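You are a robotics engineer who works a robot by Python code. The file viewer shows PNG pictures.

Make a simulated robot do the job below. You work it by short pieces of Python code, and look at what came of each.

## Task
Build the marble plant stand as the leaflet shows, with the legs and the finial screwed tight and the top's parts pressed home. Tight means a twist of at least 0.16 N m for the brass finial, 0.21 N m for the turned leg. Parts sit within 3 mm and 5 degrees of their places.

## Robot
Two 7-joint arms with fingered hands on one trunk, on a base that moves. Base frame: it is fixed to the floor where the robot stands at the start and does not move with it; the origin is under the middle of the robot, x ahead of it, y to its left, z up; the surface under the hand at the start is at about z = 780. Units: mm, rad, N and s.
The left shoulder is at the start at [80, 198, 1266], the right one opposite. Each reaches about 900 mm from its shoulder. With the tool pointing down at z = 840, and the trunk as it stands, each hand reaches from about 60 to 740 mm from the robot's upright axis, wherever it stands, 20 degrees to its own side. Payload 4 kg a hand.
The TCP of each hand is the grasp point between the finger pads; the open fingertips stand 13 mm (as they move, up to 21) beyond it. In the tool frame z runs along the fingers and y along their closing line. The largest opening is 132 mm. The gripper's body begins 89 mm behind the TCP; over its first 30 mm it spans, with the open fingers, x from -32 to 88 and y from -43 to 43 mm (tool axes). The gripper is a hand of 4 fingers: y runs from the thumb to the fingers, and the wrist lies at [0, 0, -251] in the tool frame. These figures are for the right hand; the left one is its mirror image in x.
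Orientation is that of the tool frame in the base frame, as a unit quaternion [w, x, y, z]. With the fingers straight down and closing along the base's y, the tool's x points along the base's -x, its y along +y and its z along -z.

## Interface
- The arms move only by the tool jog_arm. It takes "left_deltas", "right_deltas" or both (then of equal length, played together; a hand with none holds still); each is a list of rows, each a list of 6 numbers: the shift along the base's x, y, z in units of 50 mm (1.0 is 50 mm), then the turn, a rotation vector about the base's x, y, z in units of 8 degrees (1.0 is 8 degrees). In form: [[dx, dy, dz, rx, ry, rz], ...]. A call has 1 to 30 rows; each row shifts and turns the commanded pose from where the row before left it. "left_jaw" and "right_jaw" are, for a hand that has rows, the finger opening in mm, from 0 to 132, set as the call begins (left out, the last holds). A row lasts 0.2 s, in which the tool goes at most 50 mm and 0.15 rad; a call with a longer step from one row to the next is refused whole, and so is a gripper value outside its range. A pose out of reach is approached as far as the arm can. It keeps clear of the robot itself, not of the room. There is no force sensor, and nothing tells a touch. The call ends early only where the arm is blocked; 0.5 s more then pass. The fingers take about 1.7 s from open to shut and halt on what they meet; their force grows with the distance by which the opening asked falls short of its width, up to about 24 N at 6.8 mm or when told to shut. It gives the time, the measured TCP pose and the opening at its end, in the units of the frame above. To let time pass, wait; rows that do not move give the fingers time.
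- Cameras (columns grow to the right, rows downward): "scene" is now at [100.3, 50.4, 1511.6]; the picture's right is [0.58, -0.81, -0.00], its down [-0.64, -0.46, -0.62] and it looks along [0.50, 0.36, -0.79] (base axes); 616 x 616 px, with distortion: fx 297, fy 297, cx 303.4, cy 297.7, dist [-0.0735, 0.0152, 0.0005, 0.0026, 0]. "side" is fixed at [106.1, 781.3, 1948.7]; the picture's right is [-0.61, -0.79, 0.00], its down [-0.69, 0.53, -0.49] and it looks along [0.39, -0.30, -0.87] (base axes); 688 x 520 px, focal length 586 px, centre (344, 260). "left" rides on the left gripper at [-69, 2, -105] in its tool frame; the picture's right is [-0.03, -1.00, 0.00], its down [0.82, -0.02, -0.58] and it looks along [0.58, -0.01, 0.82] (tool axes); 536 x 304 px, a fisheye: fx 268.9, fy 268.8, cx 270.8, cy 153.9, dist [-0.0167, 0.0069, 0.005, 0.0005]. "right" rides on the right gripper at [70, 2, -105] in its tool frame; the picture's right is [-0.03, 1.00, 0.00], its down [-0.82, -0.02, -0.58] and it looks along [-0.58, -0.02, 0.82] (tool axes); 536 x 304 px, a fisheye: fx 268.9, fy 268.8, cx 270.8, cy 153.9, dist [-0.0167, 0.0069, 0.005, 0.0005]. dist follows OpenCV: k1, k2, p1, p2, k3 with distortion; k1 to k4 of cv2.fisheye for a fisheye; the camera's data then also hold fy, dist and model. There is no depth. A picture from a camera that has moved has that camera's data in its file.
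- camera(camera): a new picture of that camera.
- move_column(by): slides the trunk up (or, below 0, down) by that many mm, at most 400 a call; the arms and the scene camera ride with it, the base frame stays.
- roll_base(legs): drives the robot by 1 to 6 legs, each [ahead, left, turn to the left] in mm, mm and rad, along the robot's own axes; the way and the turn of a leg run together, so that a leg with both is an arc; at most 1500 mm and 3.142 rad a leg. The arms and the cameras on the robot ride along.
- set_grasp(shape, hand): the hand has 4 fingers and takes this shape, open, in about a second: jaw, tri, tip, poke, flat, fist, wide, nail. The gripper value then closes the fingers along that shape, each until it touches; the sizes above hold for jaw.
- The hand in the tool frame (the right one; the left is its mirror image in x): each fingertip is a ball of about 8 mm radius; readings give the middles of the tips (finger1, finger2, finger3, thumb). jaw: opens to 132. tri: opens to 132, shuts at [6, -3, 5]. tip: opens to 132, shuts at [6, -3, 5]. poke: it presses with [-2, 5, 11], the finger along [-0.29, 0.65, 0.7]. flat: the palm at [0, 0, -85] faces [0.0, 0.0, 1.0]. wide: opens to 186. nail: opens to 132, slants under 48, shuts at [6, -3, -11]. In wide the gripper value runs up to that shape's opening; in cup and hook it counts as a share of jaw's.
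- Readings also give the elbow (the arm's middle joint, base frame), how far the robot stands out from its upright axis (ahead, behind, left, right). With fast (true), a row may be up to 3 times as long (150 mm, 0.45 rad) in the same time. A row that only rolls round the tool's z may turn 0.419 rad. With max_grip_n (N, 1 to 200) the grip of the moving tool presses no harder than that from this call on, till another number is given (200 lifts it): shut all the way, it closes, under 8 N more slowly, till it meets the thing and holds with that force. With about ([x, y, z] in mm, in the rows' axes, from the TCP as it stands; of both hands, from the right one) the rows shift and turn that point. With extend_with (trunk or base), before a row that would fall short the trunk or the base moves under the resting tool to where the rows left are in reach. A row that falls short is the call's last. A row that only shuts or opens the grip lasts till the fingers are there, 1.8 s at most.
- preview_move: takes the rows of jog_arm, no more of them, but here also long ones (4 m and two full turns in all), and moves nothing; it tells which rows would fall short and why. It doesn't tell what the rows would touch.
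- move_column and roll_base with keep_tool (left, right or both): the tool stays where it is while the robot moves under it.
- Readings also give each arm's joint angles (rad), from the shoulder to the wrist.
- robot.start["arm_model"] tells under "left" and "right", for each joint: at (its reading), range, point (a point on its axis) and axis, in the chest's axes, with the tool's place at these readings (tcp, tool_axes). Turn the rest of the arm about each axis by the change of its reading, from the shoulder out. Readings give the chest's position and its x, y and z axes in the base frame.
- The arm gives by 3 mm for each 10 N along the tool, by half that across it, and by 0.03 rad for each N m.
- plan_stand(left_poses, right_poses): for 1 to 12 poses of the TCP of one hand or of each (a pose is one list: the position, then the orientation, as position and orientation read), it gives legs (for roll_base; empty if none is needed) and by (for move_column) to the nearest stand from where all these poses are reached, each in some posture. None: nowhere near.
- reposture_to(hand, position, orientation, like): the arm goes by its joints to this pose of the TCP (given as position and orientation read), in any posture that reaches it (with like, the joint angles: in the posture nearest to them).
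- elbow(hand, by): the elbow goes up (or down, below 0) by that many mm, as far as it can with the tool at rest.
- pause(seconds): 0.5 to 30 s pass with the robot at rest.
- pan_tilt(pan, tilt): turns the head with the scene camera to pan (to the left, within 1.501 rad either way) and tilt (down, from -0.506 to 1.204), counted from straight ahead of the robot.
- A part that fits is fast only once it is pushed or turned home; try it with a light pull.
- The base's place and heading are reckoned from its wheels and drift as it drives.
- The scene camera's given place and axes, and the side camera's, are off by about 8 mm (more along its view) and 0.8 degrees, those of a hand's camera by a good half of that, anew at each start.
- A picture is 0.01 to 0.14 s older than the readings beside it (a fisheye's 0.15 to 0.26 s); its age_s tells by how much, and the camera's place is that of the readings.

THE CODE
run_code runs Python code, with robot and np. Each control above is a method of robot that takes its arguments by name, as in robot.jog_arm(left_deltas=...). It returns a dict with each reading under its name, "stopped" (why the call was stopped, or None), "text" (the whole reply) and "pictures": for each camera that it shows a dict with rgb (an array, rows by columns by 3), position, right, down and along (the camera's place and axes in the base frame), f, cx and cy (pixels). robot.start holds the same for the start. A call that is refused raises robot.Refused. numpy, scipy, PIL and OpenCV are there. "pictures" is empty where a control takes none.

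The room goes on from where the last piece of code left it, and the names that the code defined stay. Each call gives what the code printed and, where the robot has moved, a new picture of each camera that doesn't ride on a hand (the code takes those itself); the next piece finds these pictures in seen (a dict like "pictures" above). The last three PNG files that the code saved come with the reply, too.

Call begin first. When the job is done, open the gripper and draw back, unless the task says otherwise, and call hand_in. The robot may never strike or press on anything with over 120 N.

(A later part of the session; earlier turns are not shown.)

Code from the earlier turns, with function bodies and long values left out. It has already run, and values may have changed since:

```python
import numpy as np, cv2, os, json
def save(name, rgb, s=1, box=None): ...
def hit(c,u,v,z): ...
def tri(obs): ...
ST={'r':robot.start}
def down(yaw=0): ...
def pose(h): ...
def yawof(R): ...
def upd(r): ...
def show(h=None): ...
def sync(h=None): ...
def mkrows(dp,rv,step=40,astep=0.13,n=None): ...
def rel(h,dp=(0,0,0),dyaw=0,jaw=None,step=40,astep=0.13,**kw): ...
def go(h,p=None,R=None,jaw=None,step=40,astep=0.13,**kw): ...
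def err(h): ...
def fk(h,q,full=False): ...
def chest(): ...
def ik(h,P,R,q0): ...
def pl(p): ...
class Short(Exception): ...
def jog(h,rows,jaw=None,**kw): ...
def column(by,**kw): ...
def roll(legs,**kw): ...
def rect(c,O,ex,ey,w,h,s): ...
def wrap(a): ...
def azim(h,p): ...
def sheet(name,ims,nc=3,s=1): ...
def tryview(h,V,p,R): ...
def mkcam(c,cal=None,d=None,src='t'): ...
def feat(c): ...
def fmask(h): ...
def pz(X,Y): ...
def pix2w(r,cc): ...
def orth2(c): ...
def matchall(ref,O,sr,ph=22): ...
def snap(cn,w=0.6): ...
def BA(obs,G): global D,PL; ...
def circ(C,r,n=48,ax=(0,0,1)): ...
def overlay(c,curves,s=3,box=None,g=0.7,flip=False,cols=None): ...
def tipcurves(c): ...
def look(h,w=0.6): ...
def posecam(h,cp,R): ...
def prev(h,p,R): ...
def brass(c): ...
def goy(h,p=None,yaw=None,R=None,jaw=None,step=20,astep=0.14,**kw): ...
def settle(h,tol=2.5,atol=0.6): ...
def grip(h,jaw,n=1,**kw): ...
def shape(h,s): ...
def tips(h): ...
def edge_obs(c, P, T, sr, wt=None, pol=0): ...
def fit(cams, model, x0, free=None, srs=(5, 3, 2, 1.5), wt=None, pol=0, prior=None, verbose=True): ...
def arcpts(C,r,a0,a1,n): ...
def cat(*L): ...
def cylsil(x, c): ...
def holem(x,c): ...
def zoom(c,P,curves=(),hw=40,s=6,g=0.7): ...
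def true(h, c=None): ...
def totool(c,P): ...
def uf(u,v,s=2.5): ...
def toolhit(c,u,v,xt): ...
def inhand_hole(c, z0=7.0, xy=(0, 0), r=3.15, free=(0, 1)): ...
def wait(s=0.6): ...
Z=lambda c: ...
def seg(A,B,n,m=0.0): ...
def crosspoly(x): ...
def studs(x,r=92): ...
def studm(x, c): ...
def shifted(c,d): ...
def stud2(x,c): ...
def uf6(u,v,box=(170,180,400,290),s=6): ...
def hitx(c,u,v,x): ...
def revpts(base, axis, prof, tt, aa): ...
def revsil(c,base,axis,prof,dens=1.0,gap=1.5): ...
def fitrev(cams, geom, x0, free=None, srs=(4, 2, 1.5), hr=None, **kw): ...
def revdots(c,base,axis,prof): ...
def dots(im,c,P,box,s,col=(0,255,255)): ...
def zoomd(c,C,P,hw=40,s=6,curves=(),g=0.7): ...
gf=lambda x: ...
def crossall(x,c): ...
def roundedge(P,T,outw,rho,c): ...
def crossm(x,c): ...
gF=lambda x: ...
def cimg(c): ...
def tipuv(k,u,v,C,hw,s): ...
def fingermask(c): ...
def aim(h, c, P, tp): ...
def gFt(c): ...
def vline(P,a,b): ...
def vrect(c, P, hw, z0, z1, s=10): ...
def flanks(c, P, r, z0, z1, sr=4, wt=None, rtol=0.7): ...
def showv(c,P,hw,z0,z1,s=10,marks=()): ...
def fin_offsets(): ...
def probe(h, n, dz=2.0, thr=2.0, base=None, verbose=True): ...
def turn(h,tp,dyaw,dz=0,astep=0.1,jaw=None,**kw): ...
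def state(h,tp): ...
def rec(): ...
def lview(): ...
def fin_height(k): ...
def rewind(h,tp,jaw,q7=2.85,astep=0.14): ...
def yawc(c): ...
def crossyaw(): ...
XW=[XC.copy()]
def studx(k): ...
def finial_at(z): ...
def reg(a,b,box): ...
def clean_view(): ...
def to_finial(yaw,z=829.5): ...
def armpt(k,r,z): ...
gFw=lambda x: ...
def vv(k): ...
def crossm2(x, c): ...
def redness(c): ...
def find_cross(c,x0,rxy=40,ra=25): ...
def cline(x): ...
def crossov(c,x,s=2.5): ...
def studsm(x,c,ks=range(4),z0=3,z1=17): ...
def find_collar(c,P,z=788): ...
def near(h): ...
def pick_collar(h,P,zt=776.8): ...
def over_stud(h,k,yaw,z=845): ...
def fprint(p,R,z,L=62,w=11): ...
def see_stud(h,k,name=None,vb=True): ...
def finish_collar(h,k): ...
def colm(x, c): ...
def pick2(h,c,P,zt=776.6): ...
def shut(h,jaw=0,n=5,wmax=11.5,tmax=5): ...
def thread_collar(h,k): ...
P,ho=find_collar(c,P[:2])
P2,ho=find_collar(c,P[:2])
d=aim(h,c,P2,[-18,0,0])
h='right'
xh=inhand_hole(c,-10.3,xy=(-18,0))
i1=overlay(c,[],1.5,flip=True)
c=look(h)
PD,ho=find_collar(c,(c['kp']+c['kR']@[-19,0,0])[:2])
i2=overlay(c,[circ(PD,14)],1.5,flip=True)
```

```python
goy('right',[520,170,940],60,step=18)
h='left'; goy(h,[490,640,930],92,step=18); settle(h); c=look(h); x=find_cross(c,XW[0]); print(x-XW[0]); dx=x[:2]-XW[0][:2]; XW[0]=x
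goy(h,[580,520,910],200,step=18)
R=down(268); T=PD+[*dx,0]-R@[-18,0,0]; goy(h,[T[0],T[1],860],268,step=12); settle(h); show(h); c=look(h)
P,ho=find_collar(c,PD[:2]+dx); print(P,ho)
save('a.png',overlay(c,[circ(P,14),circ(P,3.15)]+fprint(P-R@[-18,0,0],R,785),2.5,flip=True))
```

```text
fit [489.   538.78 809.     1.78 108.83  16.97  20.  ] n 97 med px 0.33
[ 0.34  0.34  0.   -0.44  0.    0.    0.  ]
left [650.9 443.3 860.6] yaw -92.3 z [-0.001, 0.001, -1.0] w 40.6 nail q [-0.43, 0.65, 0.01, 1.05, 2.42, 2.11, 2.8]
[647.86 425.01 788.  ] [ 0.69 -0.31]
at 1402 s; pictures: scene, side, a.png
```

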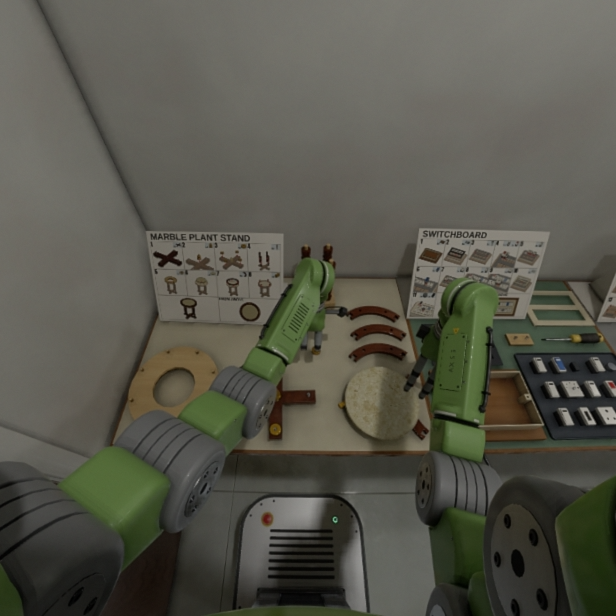

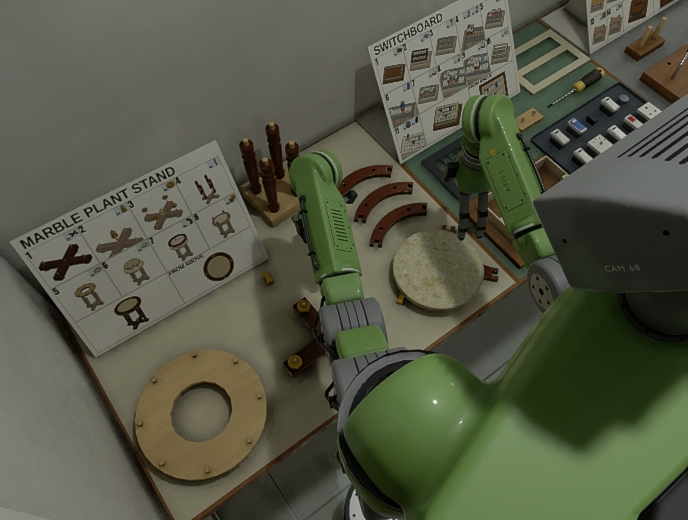

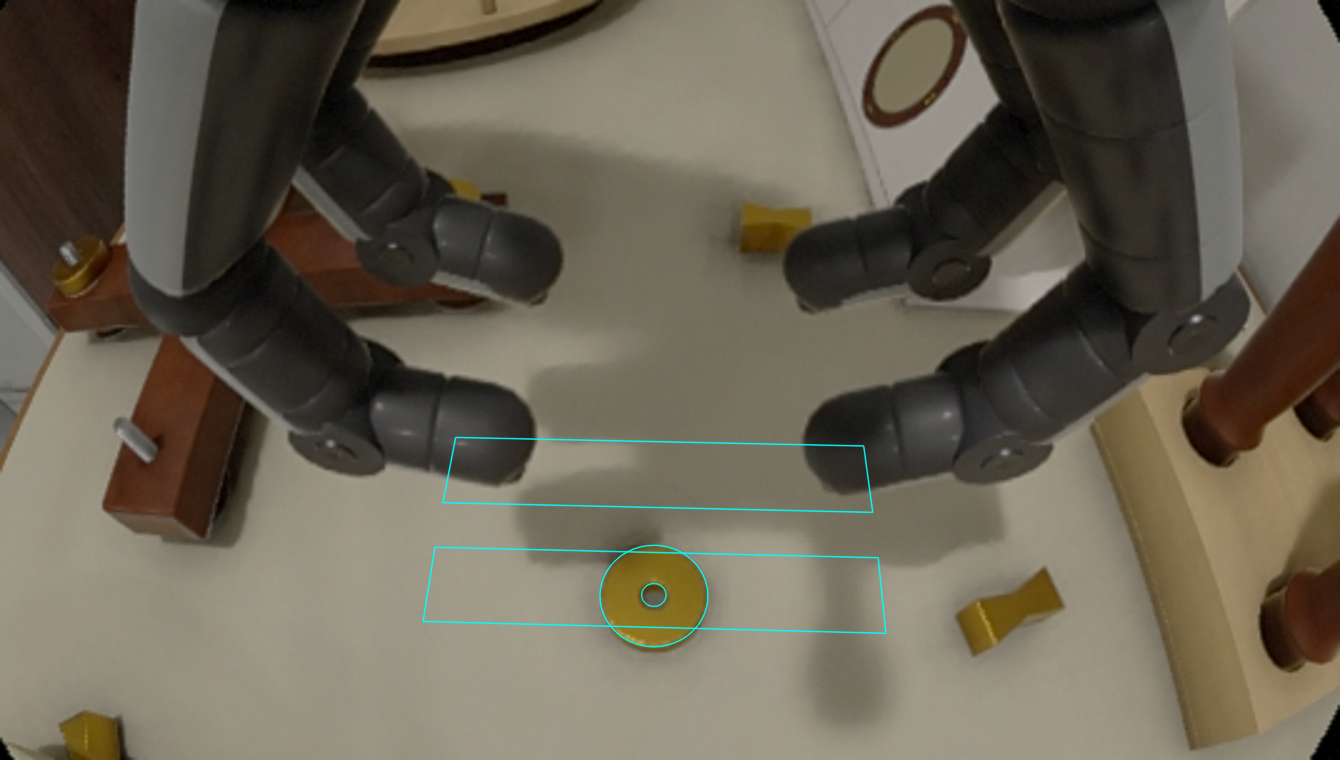

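```python
h='left'; R=down(260); T=P-R@[-18,0,0]
goy(h,[T[0],T[1],830],260,step=10); goy(h,[T[0],T[1],797],step=6)
c=look(h); P2,ho=find_collar(c,P[:2]); d=aim(h,c,P2,[-18,0,0]); print(P2,ho,d,c['kp']); assert np.linalg.norm(d[:2])<6
rel(h,[d[0],d[1],782-c['kp'][2]],step=5); c=look(h); P3,ho=find_collar(c,P2[:2]); d=aim(h,c,P3,[-18,0,0]); print(P3,ho,d,c['kp'])
if np.linalg.norm(P3-P2)>2.5: d=aim(h,c,P2,[-18,0,0])
rel(h,[d[0]*.7,d[1]*.7,777.2-c['kp'][2]],step=3); c=look(h); print(c['kp'],totool(c,P3))
shut(h)
rel(h,[0,0,24],step=8); c=look(h); xh=inhand_hole(c,-10.3,xy=(-18,0)); print(ST['r'][h+'_width'],tips(h).tolist())
save('p.png',overlay(c,[circ(c['kp']+c['kR']@xh[:3],14),circ(c['kp']+c['kR']@xh[:3],3.15)],2,flip=True))
assert np.linalg.norm(xh[:2]-[-18,0])<1.8 and ST['r'][h+'_width']>9.5
rel(h,[0,0,75],step=10)
over_stud(h,3,255,850)
c,x,S,H=see_stud(h,3,'b.png'); show(h)
```

```text
[647.49 423.66 788.  ] [-0.1   0.17] [-0.56  1.34 -9.37] [651.22 440.04 797.37]
[647.13 424.23 788.  ] [-0.6   0.38] [-0.88 -1.44  5.11] [651.15 443.4  782.91]
[650.94 441.63 777.25] [-17.82  -0.71 -10.71]
closing [30.4, 19.2, 13.8, 11.3, 11.2]
fit [-18.4   -0.75 -10.3    3.15] n 26 med px 0.41
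10.6 [[-17.5, 18.8, -11.1], [17.8, 5.9, -12.1], [18.5, -6.0, -11.4], [-19.4, -19.0, -9.9]]
cross [489.06 540.43 808.38   2.22] d [1.24 1.62] above cross 46.2 lag [-0.63 -0.32  2.3 ]
left [497.4 468.2 852.4] yaw -105.0 z [0.002, 0.001, -1.0] w 10.5 nail q [-0.54, 0.05, 0.25, 1.61, 2.18, 2.46, 2.46]
at 1420 s; pictures: scene, side, p.png, b.png
```

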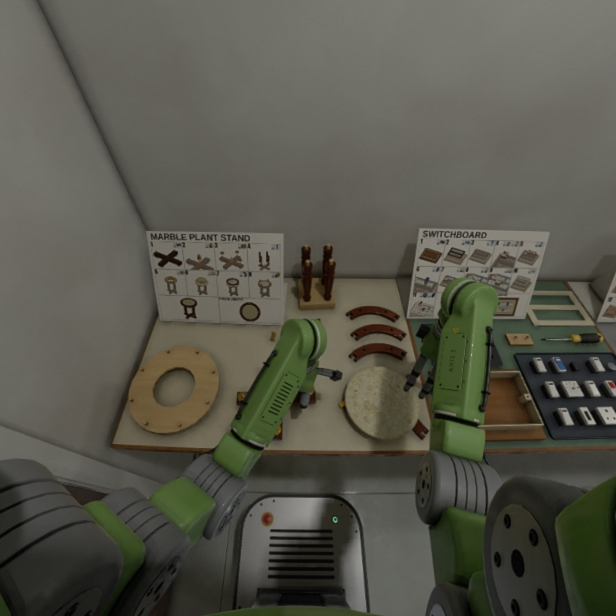

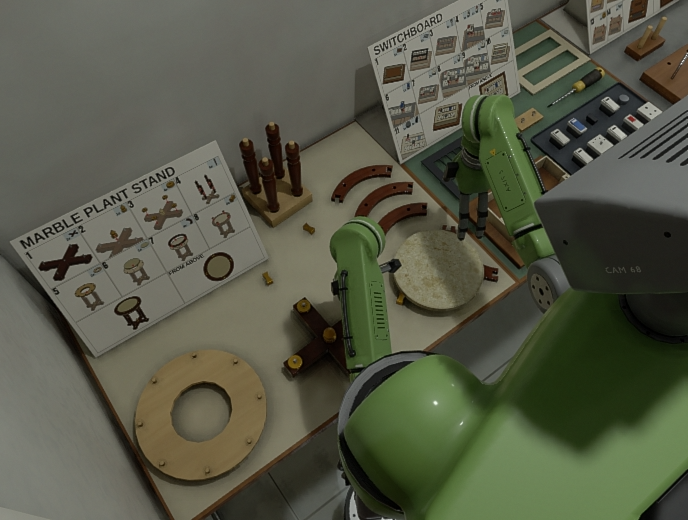

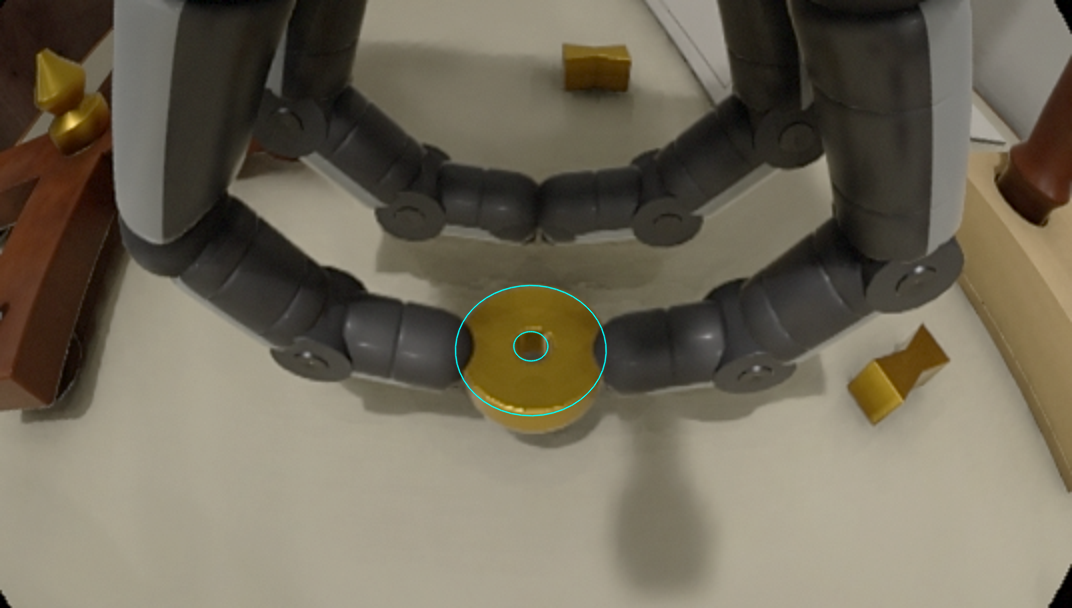

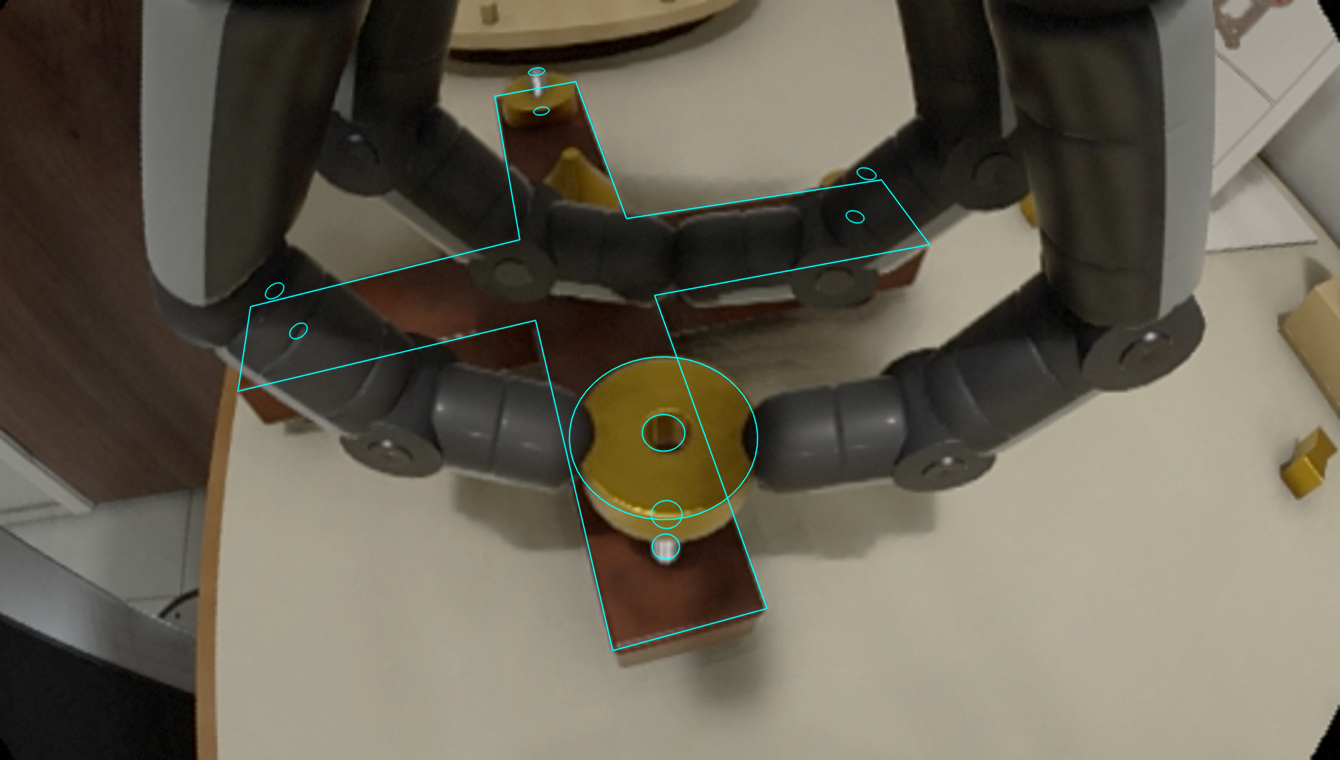

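```python
h='left'; xh[1]=0.25; turn(h,xh[:2],17); show(h)
c,x,S,H=thread_collar(h,3)
if H[2]-S[2]<15.5: finish_collar(h,3)
```

```text
left [492.  467.6 850.9] yaw -87.8 z [0.001, 0.004, -1.0] w 10.5 nail q [-0.54, 0.05, 0.22, 1.64, 2.17, 2.48, 2.75]
cross [489.89 533.22 809.24   2.25] d [ 0.23 -4.9 ] above cross 45.0 lag [ 0.39 -0.76  2.05]
cross [488.59 539.84 808.55   2.26] d [-0.48  6.12] above cross 25.9 lag [-0.41 -0.27  1.24]
cross [488.92 540.5  808.39   2.29] d [-0.12  3.64] above cross 24.2 lag [-0.1  -0.79  1.37]
cross [489.47 539.88 808.3    2.25] d [-0.08  1.96] above cross 21.9 lag [ 0.42 -1.92  0.99]
cross [489.4  539.88 808.89   2.31] d [0.09 0.55] above cross 21.0 lag [ 0.3  -1.67  0.68]
cross [489.72 540.22 809.01   2.34] d [0.26 0.06] above cross 20.0 lag [ 0.46 -1.12  1.4 ]
cross [489.31 539.51 808.98   2.28] d [ 0.34 -0.31] above cross 18.0 lag [-0.25 -1.49  1.01]
cross [489.33 540.66 809.13   2.22] d [-0.53 -0.27] above cross 16.6 lag [ 0.4  -0.23  1.36]
cross [488.18 540.22 808.47   2.24] d [-0.37 -0.33] above cross 15.1 lag [-0.63 -0.48  0.81]
cross [489.61 539.7  808.98   2.26] d [0.13 0.38] above cross 13.5 lag [ 0.52 -1.54  1.27]
cross [489.62 539.5  809.1    2.26] d [0.13 0.17] above cross 13.3 lag [ 0.52 -1.54  1.28]
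cross [490.38 540.27 808.54   2.26] d [0.27 0.17] above cross 9.5 lag [ 1.15 -0.76  0.86]
cross [489.   540.37 808.71   2.33] d [0.01 0.88] above cross 5.7 lag [ 0.12 -1.37  1.22]
cross [489.43 539.86 808.25   2.2 ] d [-0.23  0.6 ] above cross 2.9 lag [ 0.63 -1.61  1.89]
cross [489.08 541.11 809.48   2.27] d [-0.5  0.9] above cross 2.5 lag [ 0.61 -0.67  4.3 ]
fit [488.98 537.64 809.     2.33 108.83  16.97  20.  ] n 75 med px 0.30
at 1444 s; pictures: scene, side, a.png, p.png
```

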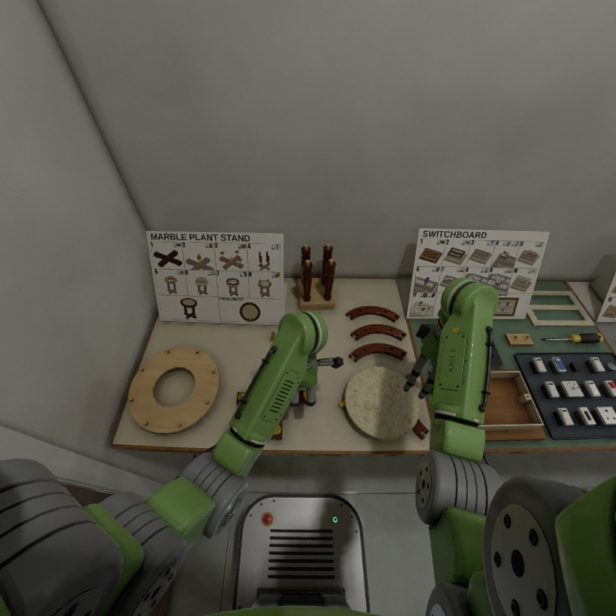

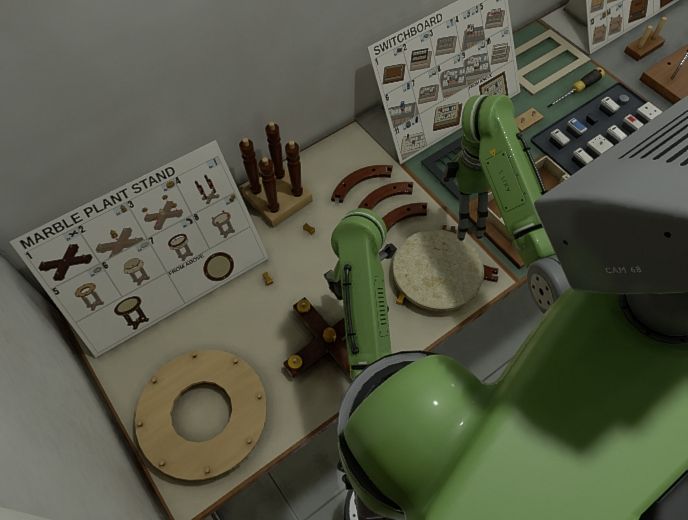

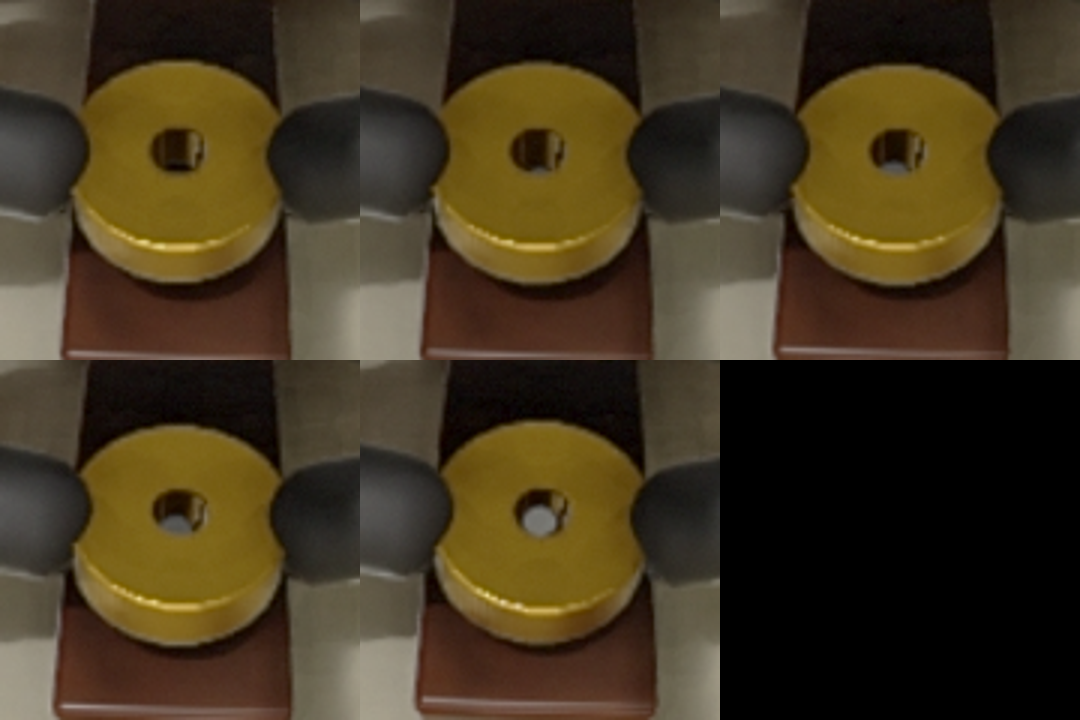

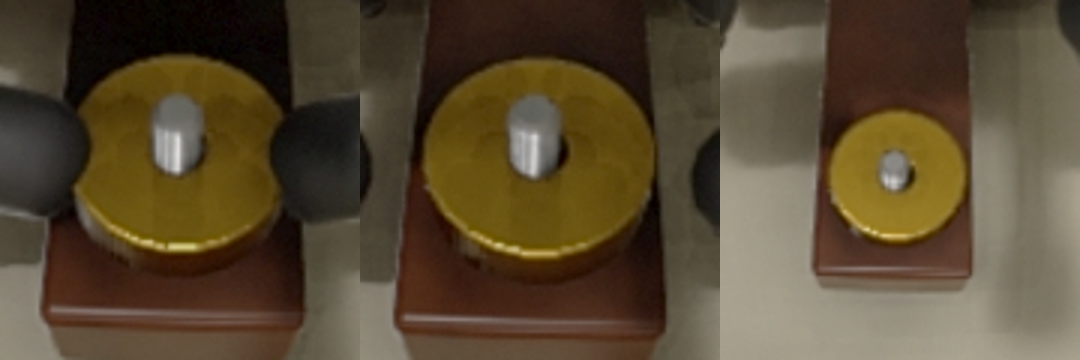

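```python
h='left'
goy(h,[560,500,920],200,step=15); shape(h,'jaw'); sync(h); grip(h,132,max_grip_n=200)
goy(h,[660,430,900],180,step=15); settle(h); cA=look(h)
goy(h,[660,425,975],180,step=15); settle(h); cB=look(h); show(h)
sheet('a.png',[overlay(cA,[],2.5,flip=True),overlay(cB,[],2.5,flip=True)],1)
goy(h,[650,470,880],-35+360*0,step=15) if False else None
goy(h,[640,560,900],90,step=15); goy(h,[650,610,850],25,step=12); c=look(h); save('b.png',overlay(c,[circ(P+[0,0,8],14) for P in studs(XW[0],89)],2.5,flip=True))
```

```text
settle left [ 0.7   0.3   2.7  -0.23 -0.    0.11] -> [ 0.5  -1.1  -2.2  -0.23 -0.    0.11]
settle left [-0.4   1.7  -2.2  -0.23 -0.    0.11] -> [ 0.9  -1.7  -0.6  -0.23 -0.    0.11]
left [660.9 423.4 974.4] yaw -179.9 z [0.0, -0.004, -1.0] w 131.7 jaw q [-0.45, 0.6, 0.43, 0.88, 2.19, 2.46, 1.06]
at 1462 s; pictures: scene, side, a.png, b.png
```

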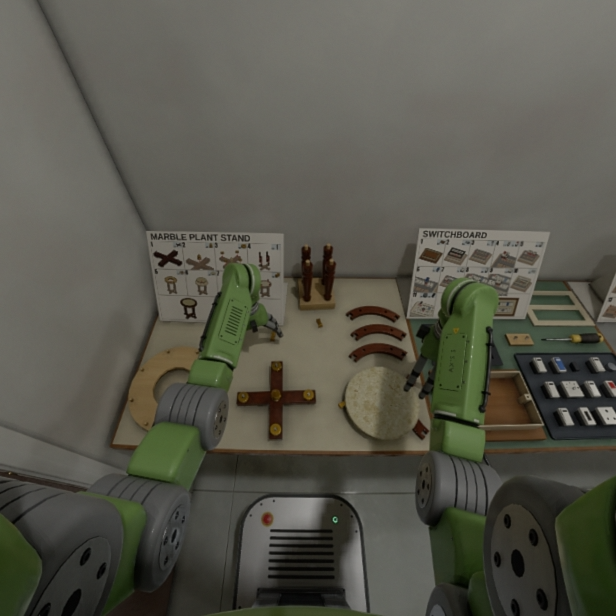

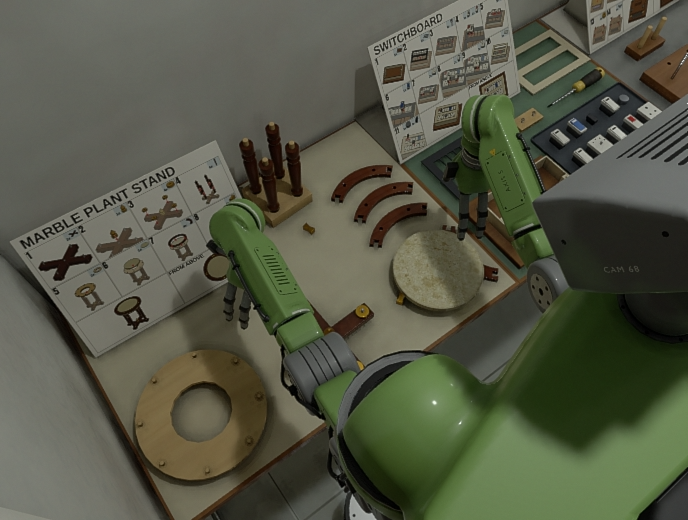

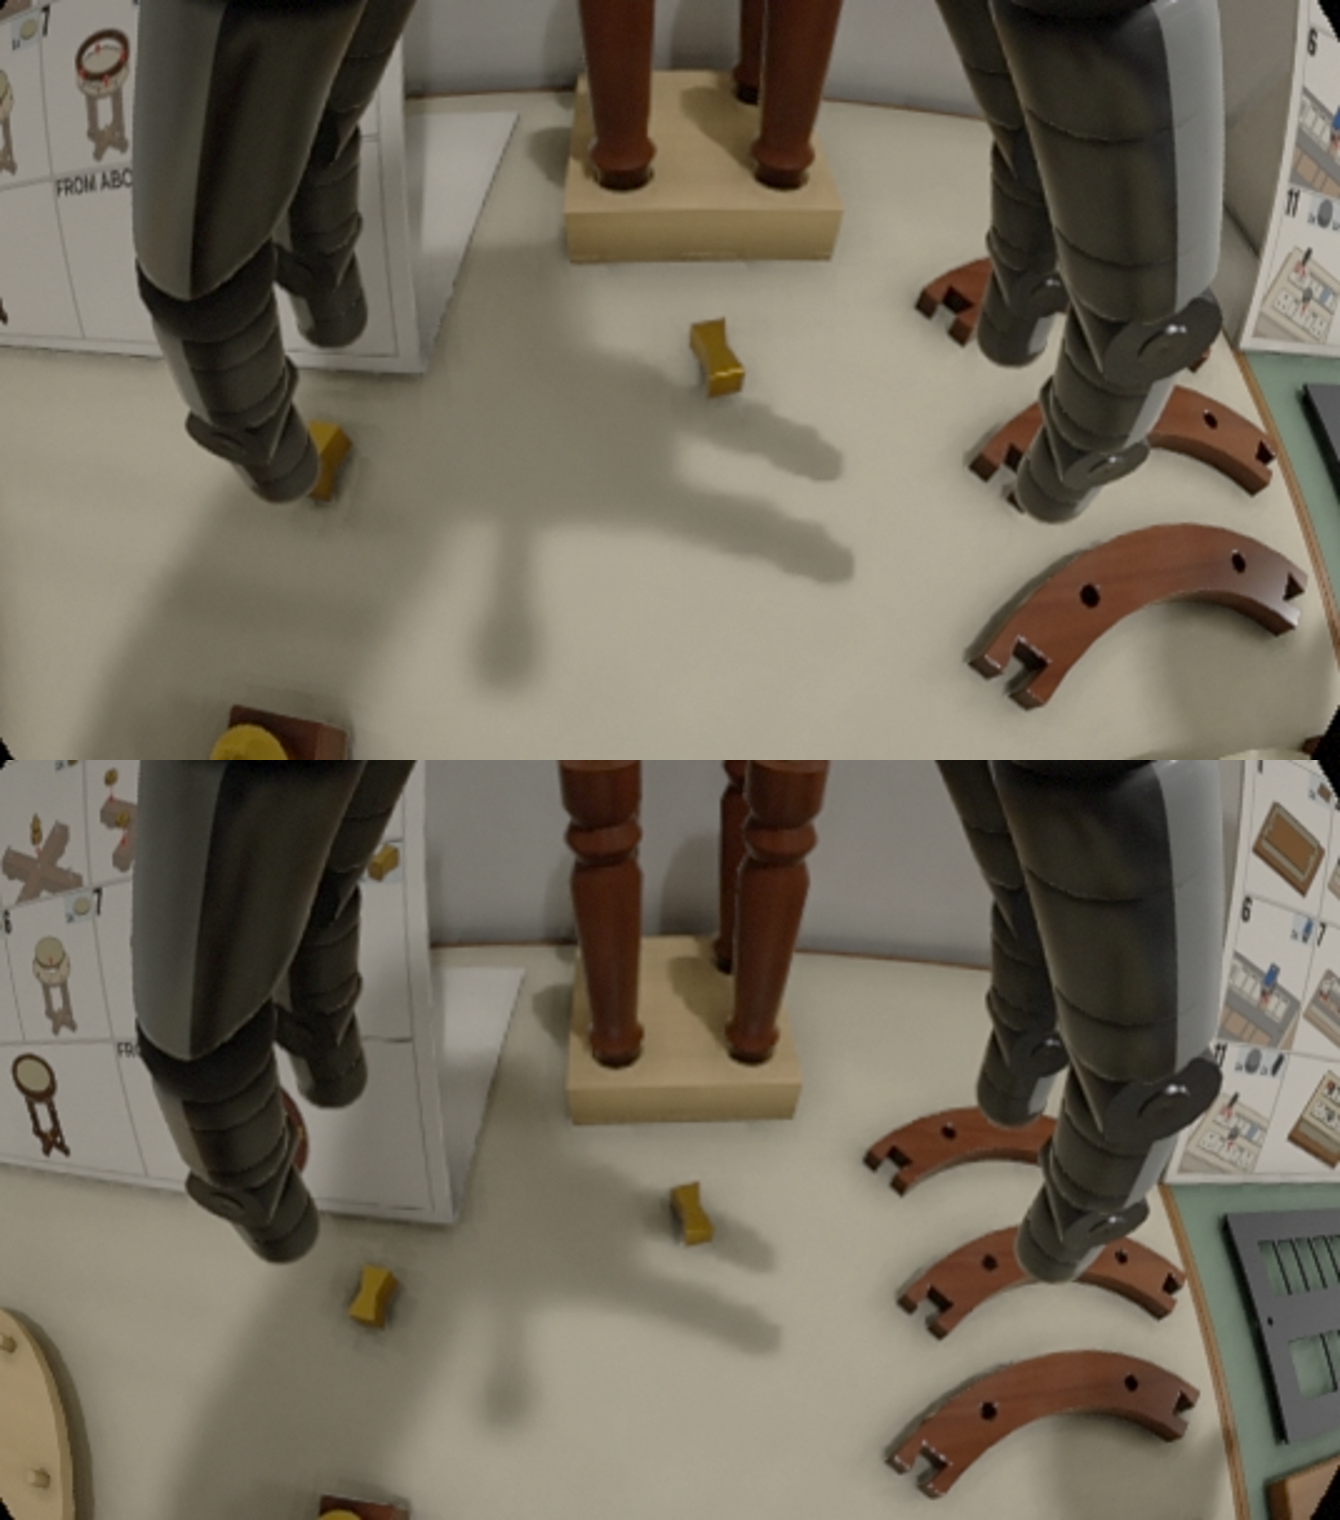

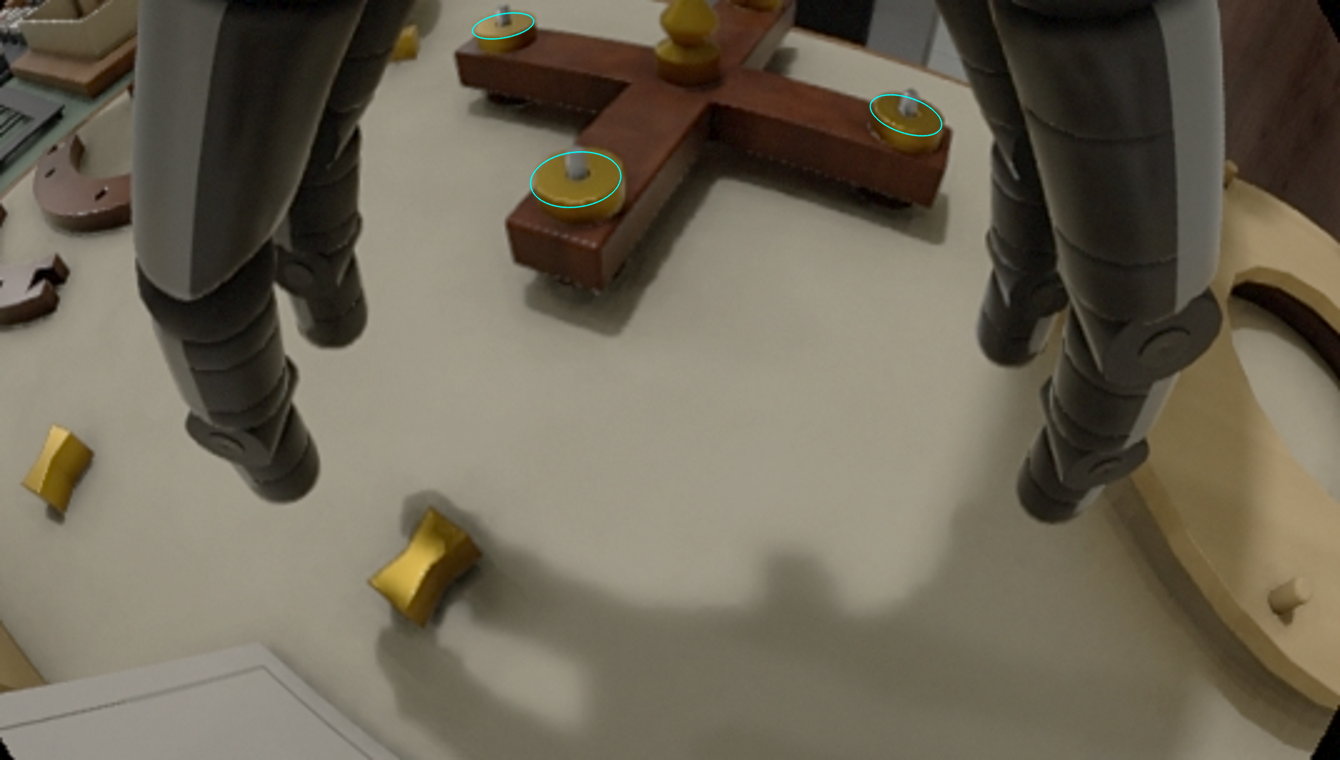

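```python
h='left'
goy(h,[630,560,930],90,step=15); column(1425-chest()[0][2]); show()
goy(h,[670,470,1030],170,step=15); settle(h); cC=look(h); show(h)
L1,r=tri([(cA,*uf(622,177)),(cB,*uf(617,292))]); print(L1,r)
L2,r=tri([(cA,*uf(781,177)),(cB,*uf(750,291))]); print(L2,r)
save('a.png',overlay(cC,[],2.5,flip=True))
def ruler(im,z1,s,hw,dz=10):
    im=im.copy()
    for z in range(int(z1)//dz*dz,int(z1-im.shape[0]/s),-dz):
        v=int((z1-z)*s); cv2.line(im,(0,v),(10,v),(0,255,255),1); cv2.putText(im,str(z),(12,v+4),0,0.35,(0,255,255),1)
    for r in (-15,-10,0,10,15): u=int((hw+r)*s); cv2.line(im,(u,0),(u,12),(0,255,255),1)
    return im
sheet('b.png',[ruler(showv(c,L,30,780,1000,5),1000,5,30) for L in (L1,L2) for c in (cA,cB,cC)],6)
```

```text
left [ 630.6  558.3 1001.4] yaw 90.0 z [-0.004, -0.001, -1.0] w 131.7 jaw q [-0.23, 0.14, 0.83, 0.93, 2.21, 2.43, -0.71]
right [ 522.4  168.3 1009.7] yaw 60.1 z [-0.003, 0.001, -1.0] w 132.0 jaw q [0.28, -0.46, 1.34, 1.04, 2.17, 2.48, -0.73]
base [75.4, 469.1, 0.002] chest [80.6, 467.8, 1420.6] t 1465.7 out [637.0, 275.0, 278.0, 388.0]
settle left [-0.9   0.2  -1.3   0.71  0.28 -0.1 ] -> [-0.2   0.2   1.3  -0.36 -0.2  -0.1 ]
left [ 669.9  470.2 1031.3] yaw 169.9 z [0.003, -0.006, -1.0] w 131.7 jaw q [-0.37, 0.55, 0.42, 0.96, 2.18, 2.47, 0.8]
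[830.21 453.76 808.17] [0.09519637064634076, 0.09519637064628418]
[831.06 383.29 810.87] [0.49114383276911466, 0.49114383276898566]
at 1470 s; pictures: scene, side, a.png, b.png
```

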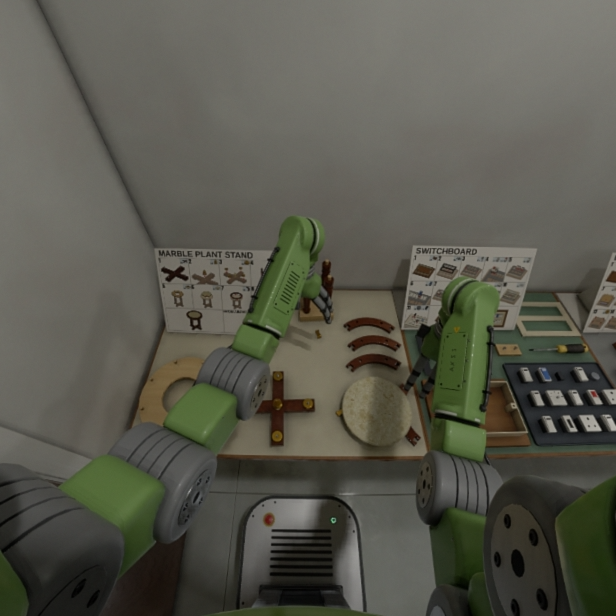

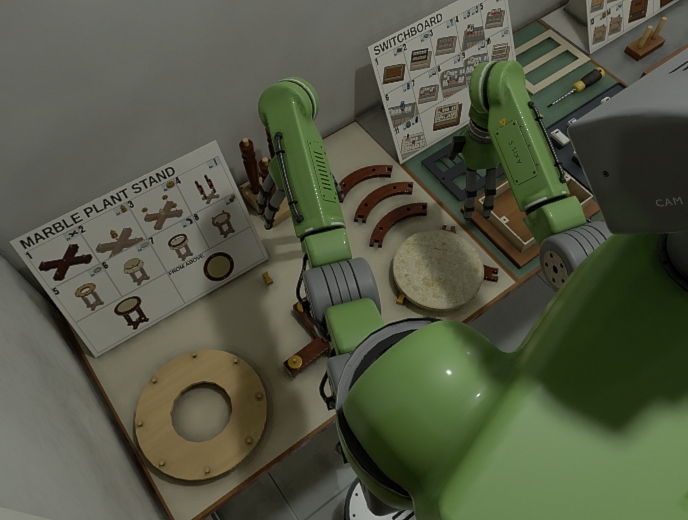

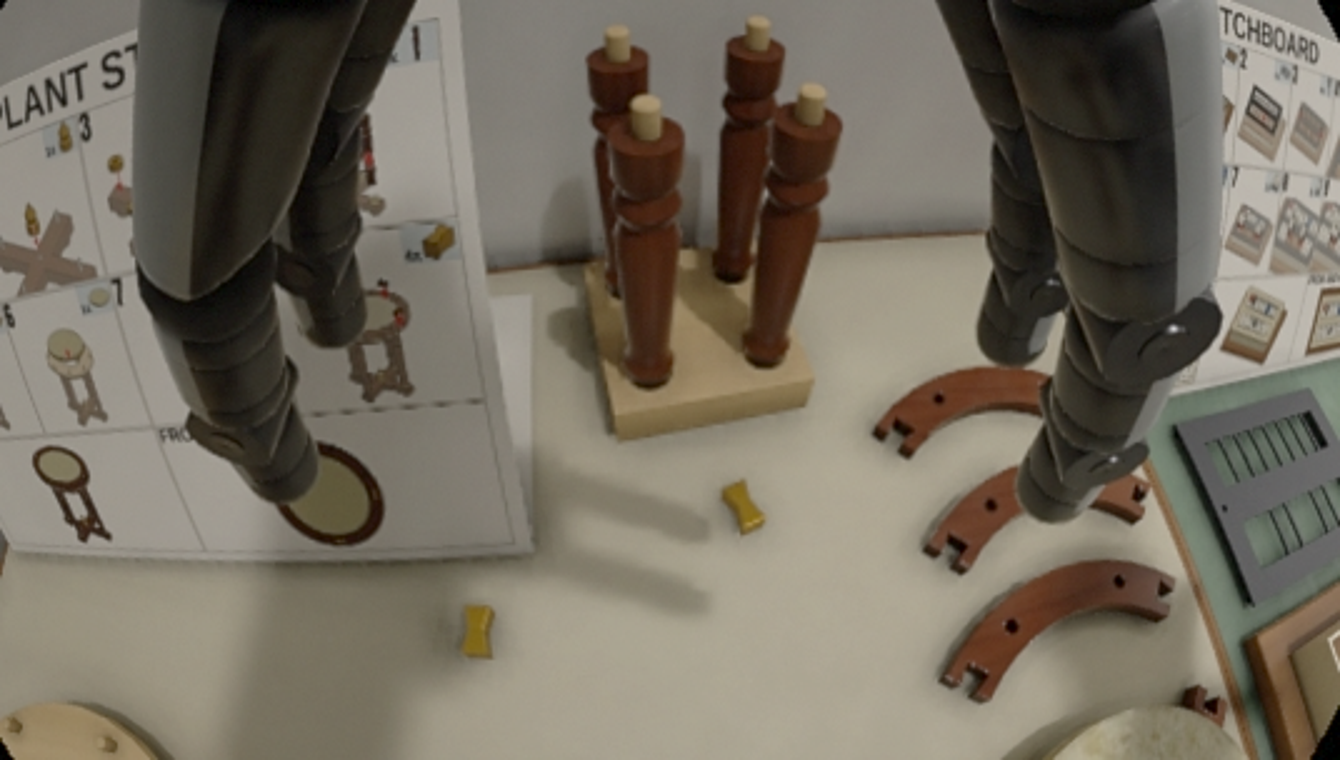

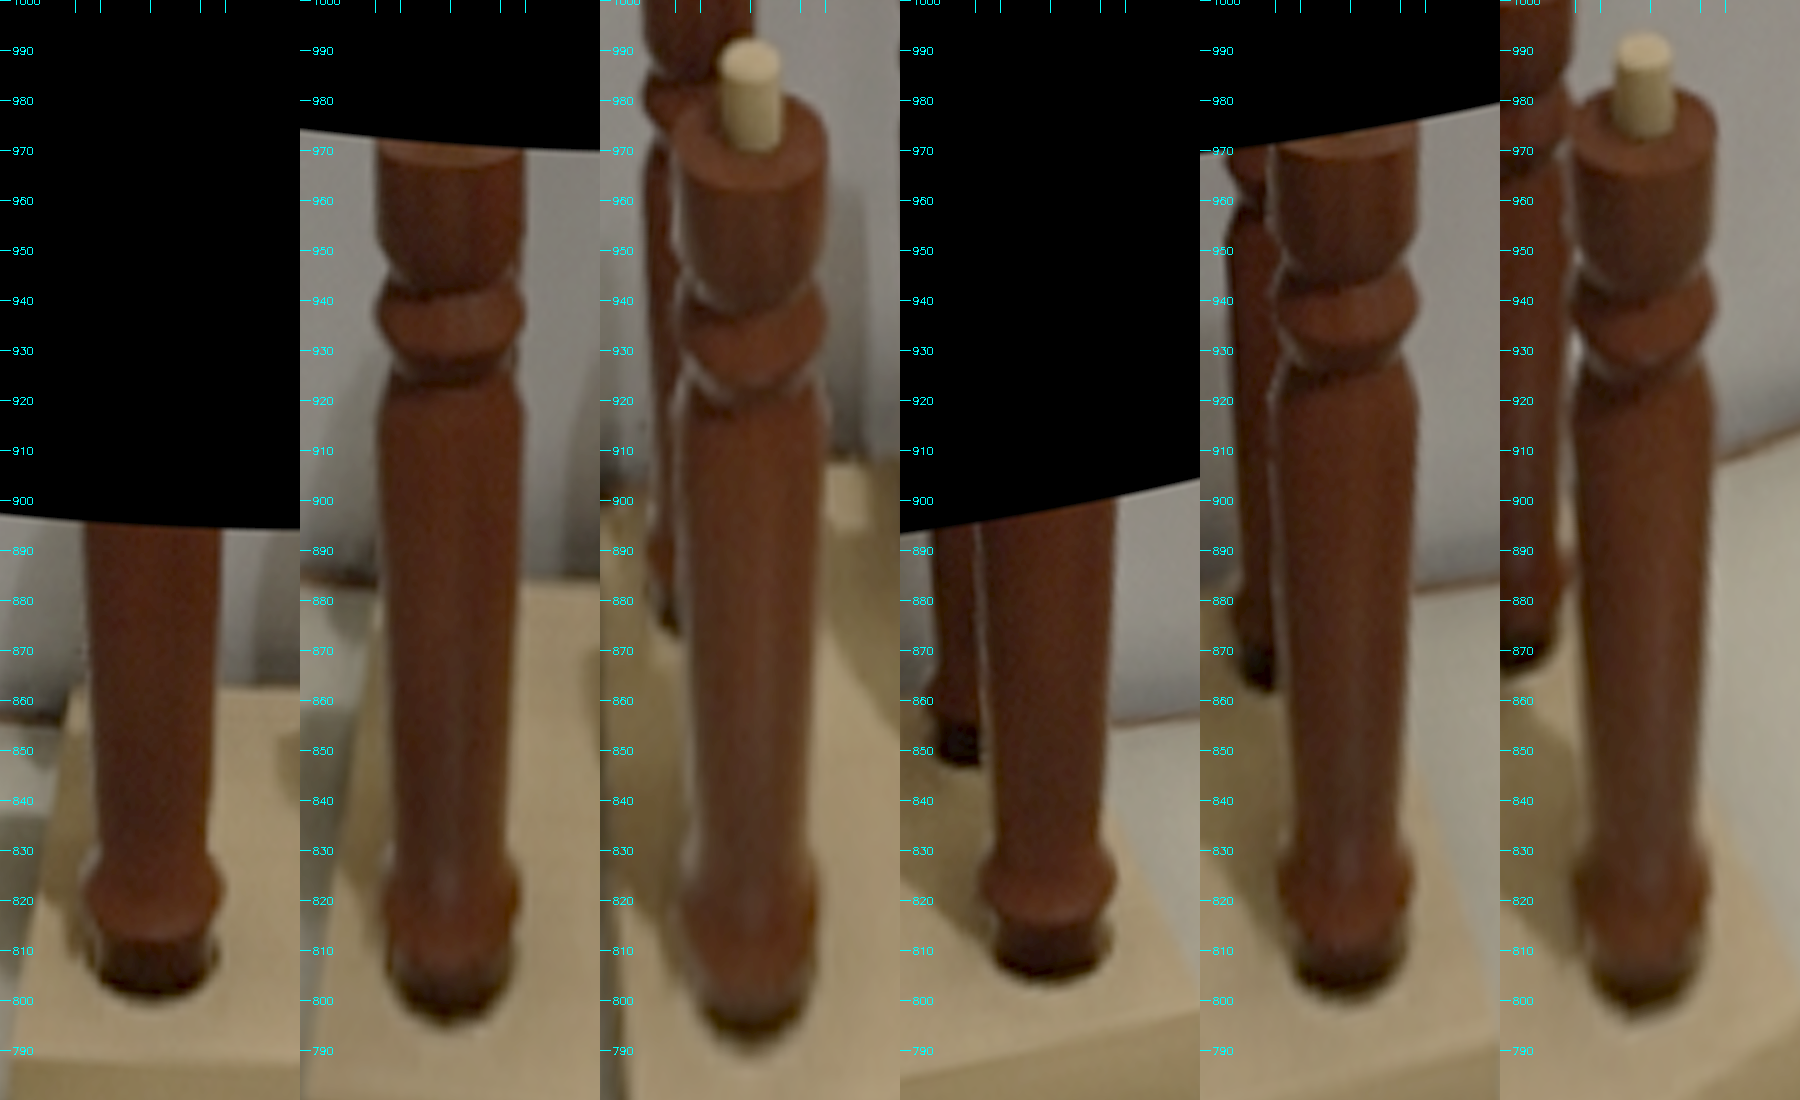

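```python
h='left'
print(hit(cC,*uf(533,553),780))
goy(h,[600,560,1035],180,jaw=40,step=15)
roll([[135,-175,0.0]]); show()
column(1395-chest()[0][2])
goy(h,[770,400,1020],180,step=12); settle(h); c=look(h); show(); cD=c
save('a.png',overlay(c,[circ([x,y,974],15) for x,y in ((830.5,453.7),(831,383.5),(900,454),(901,384))],2.5,flip=True))
```

```text
[738.19 531.56 780.  ]
left [ 737.5  387.2 1036.4] yaw -179.4 z [0.002, -0.002, -1.0] w 39.8 jaw q [-0.24, 0.02, 0.9, 1.09, 2.01, 2.68, 0.67]
right [ 664.7   -5.8 1011. ] yaw 60.5 z [-0.005, 0.001, -1.0] w 132.0 jaw q [0.28, -0.44, 1.27, 1.09, 2.17, 2.48, -0.73]
base [214.4, 292.4, 0.011] chest [220.4, 290.0, 1433.1] t 1474.6 out [583.0, 275.0, 277.0, 390.0]
left [ 770.5  399.6 1019.8] yaw -179.9 z [0.004, -0.004, -1.0] w 39.8 jaw q [-0.2, 0.16, 0.87, 0.96, 2.05, 2.64, 0.67]
right [663.9  -4.  974.2] yaw 60.6 z [-0.001, 0.002, -1.0] w 132.0 jaw q [0.28, -0.43, 1.25, 1.09, 2.19, 2.46, -0.71]
base [214.2, 292.5, 0.011] chest [218.3, 291.6, 1400.0] t 1478.0 out [616.0, 275.0, 277.0, 388.0]
at 1478 s; pictures: scene, side, a.png
```

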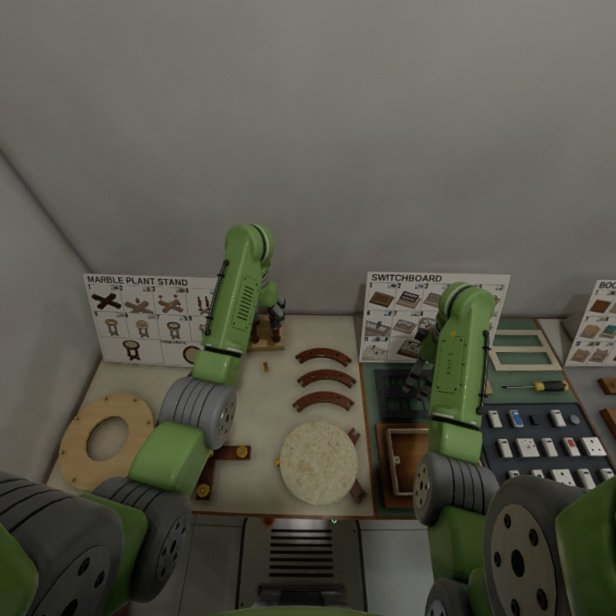

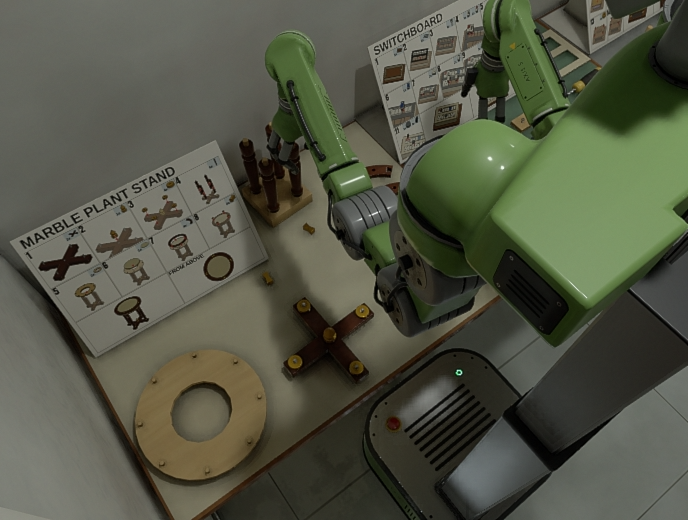

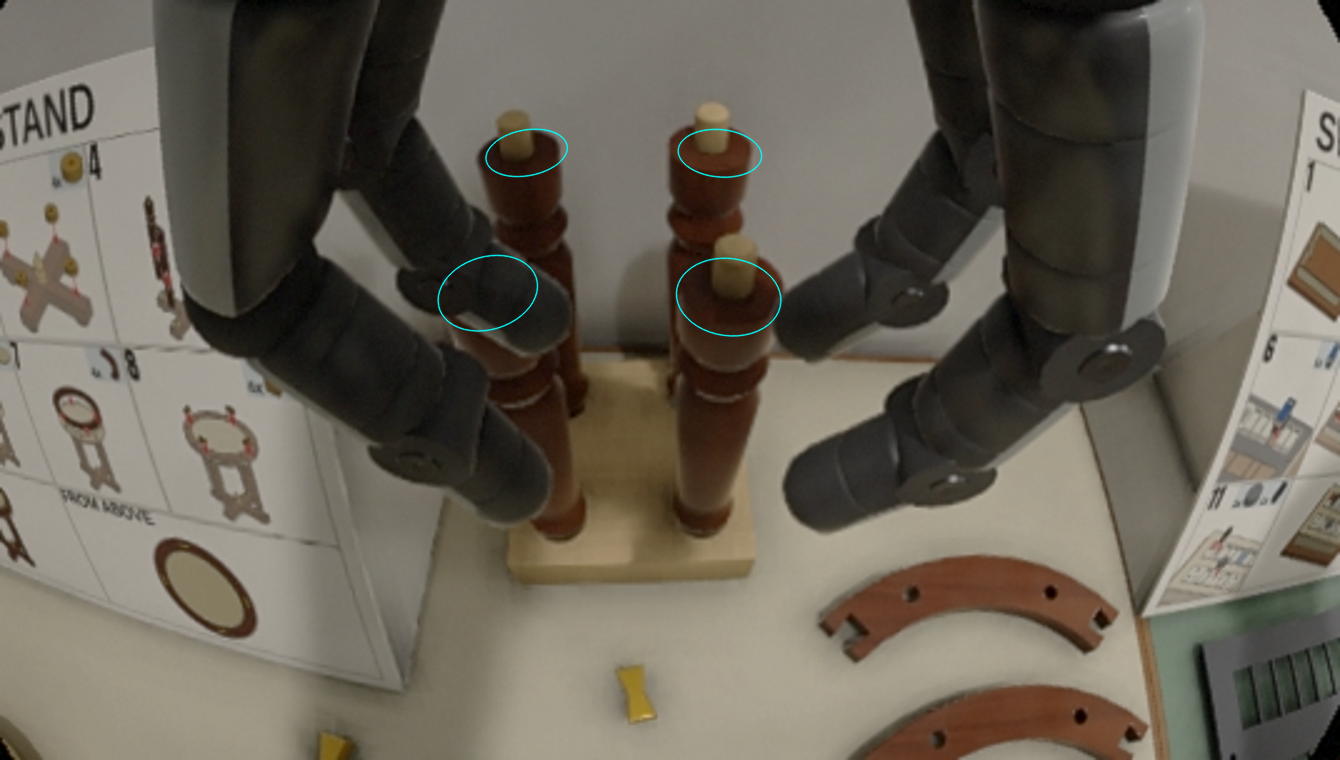

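```python
h='left'
goy(h,[828,383,1015],180,step=10); settle(h); cE=look(h); show(h)
def topm(x,c):
    # drum top centre x[:3], drum radius x[3], tenon height x[4], tenon radius x[5]
    a=np.arctan2(c['position'][1]-x[1],c['position'][0]-x[0]); C=np.array(x[:3])
    return cat(arcpts(C,x[3],a+1.5,a+2.45,8),arcpts(C,x[3],a-2.45,a-1.5,8),arcpts(C,x[3],a-1.3,a+1.3,16),arcpts(C,x[5],a-1.4,a+1.4,10),arcpts(C+[0,0,x[4]],x[5],a+1.6,a+2*np.pi-1.6,10))
x=fit([cD,cE],topm,[831,383,975,15,14,6],srs=(5,3,2,1.5),prior=[10,10,10,.5,2,.5])
sheet('a.png',[zoomd(c,x[:3],topm(x,c)[0],hw=50,s=6) for c in (cD,cE)],2)
save('b.png',overlay(cE,[circ(x[:3],15)],2.5,flip=True))
```

```text
left [ 826.9  382.9 1014.4] yaw -179.9 z [0.002, -0.004, -1.0] w 39.8 jaw q [-0.21, 0.48, 0.57, 0.85, 2.21, 2.44, 0.83]
fit [832.38 382.51 976.68  15.07  14.63   5.48] n 78 med px 0.15
at 1481 s; pictures: scene, side, a.png, b.png
```

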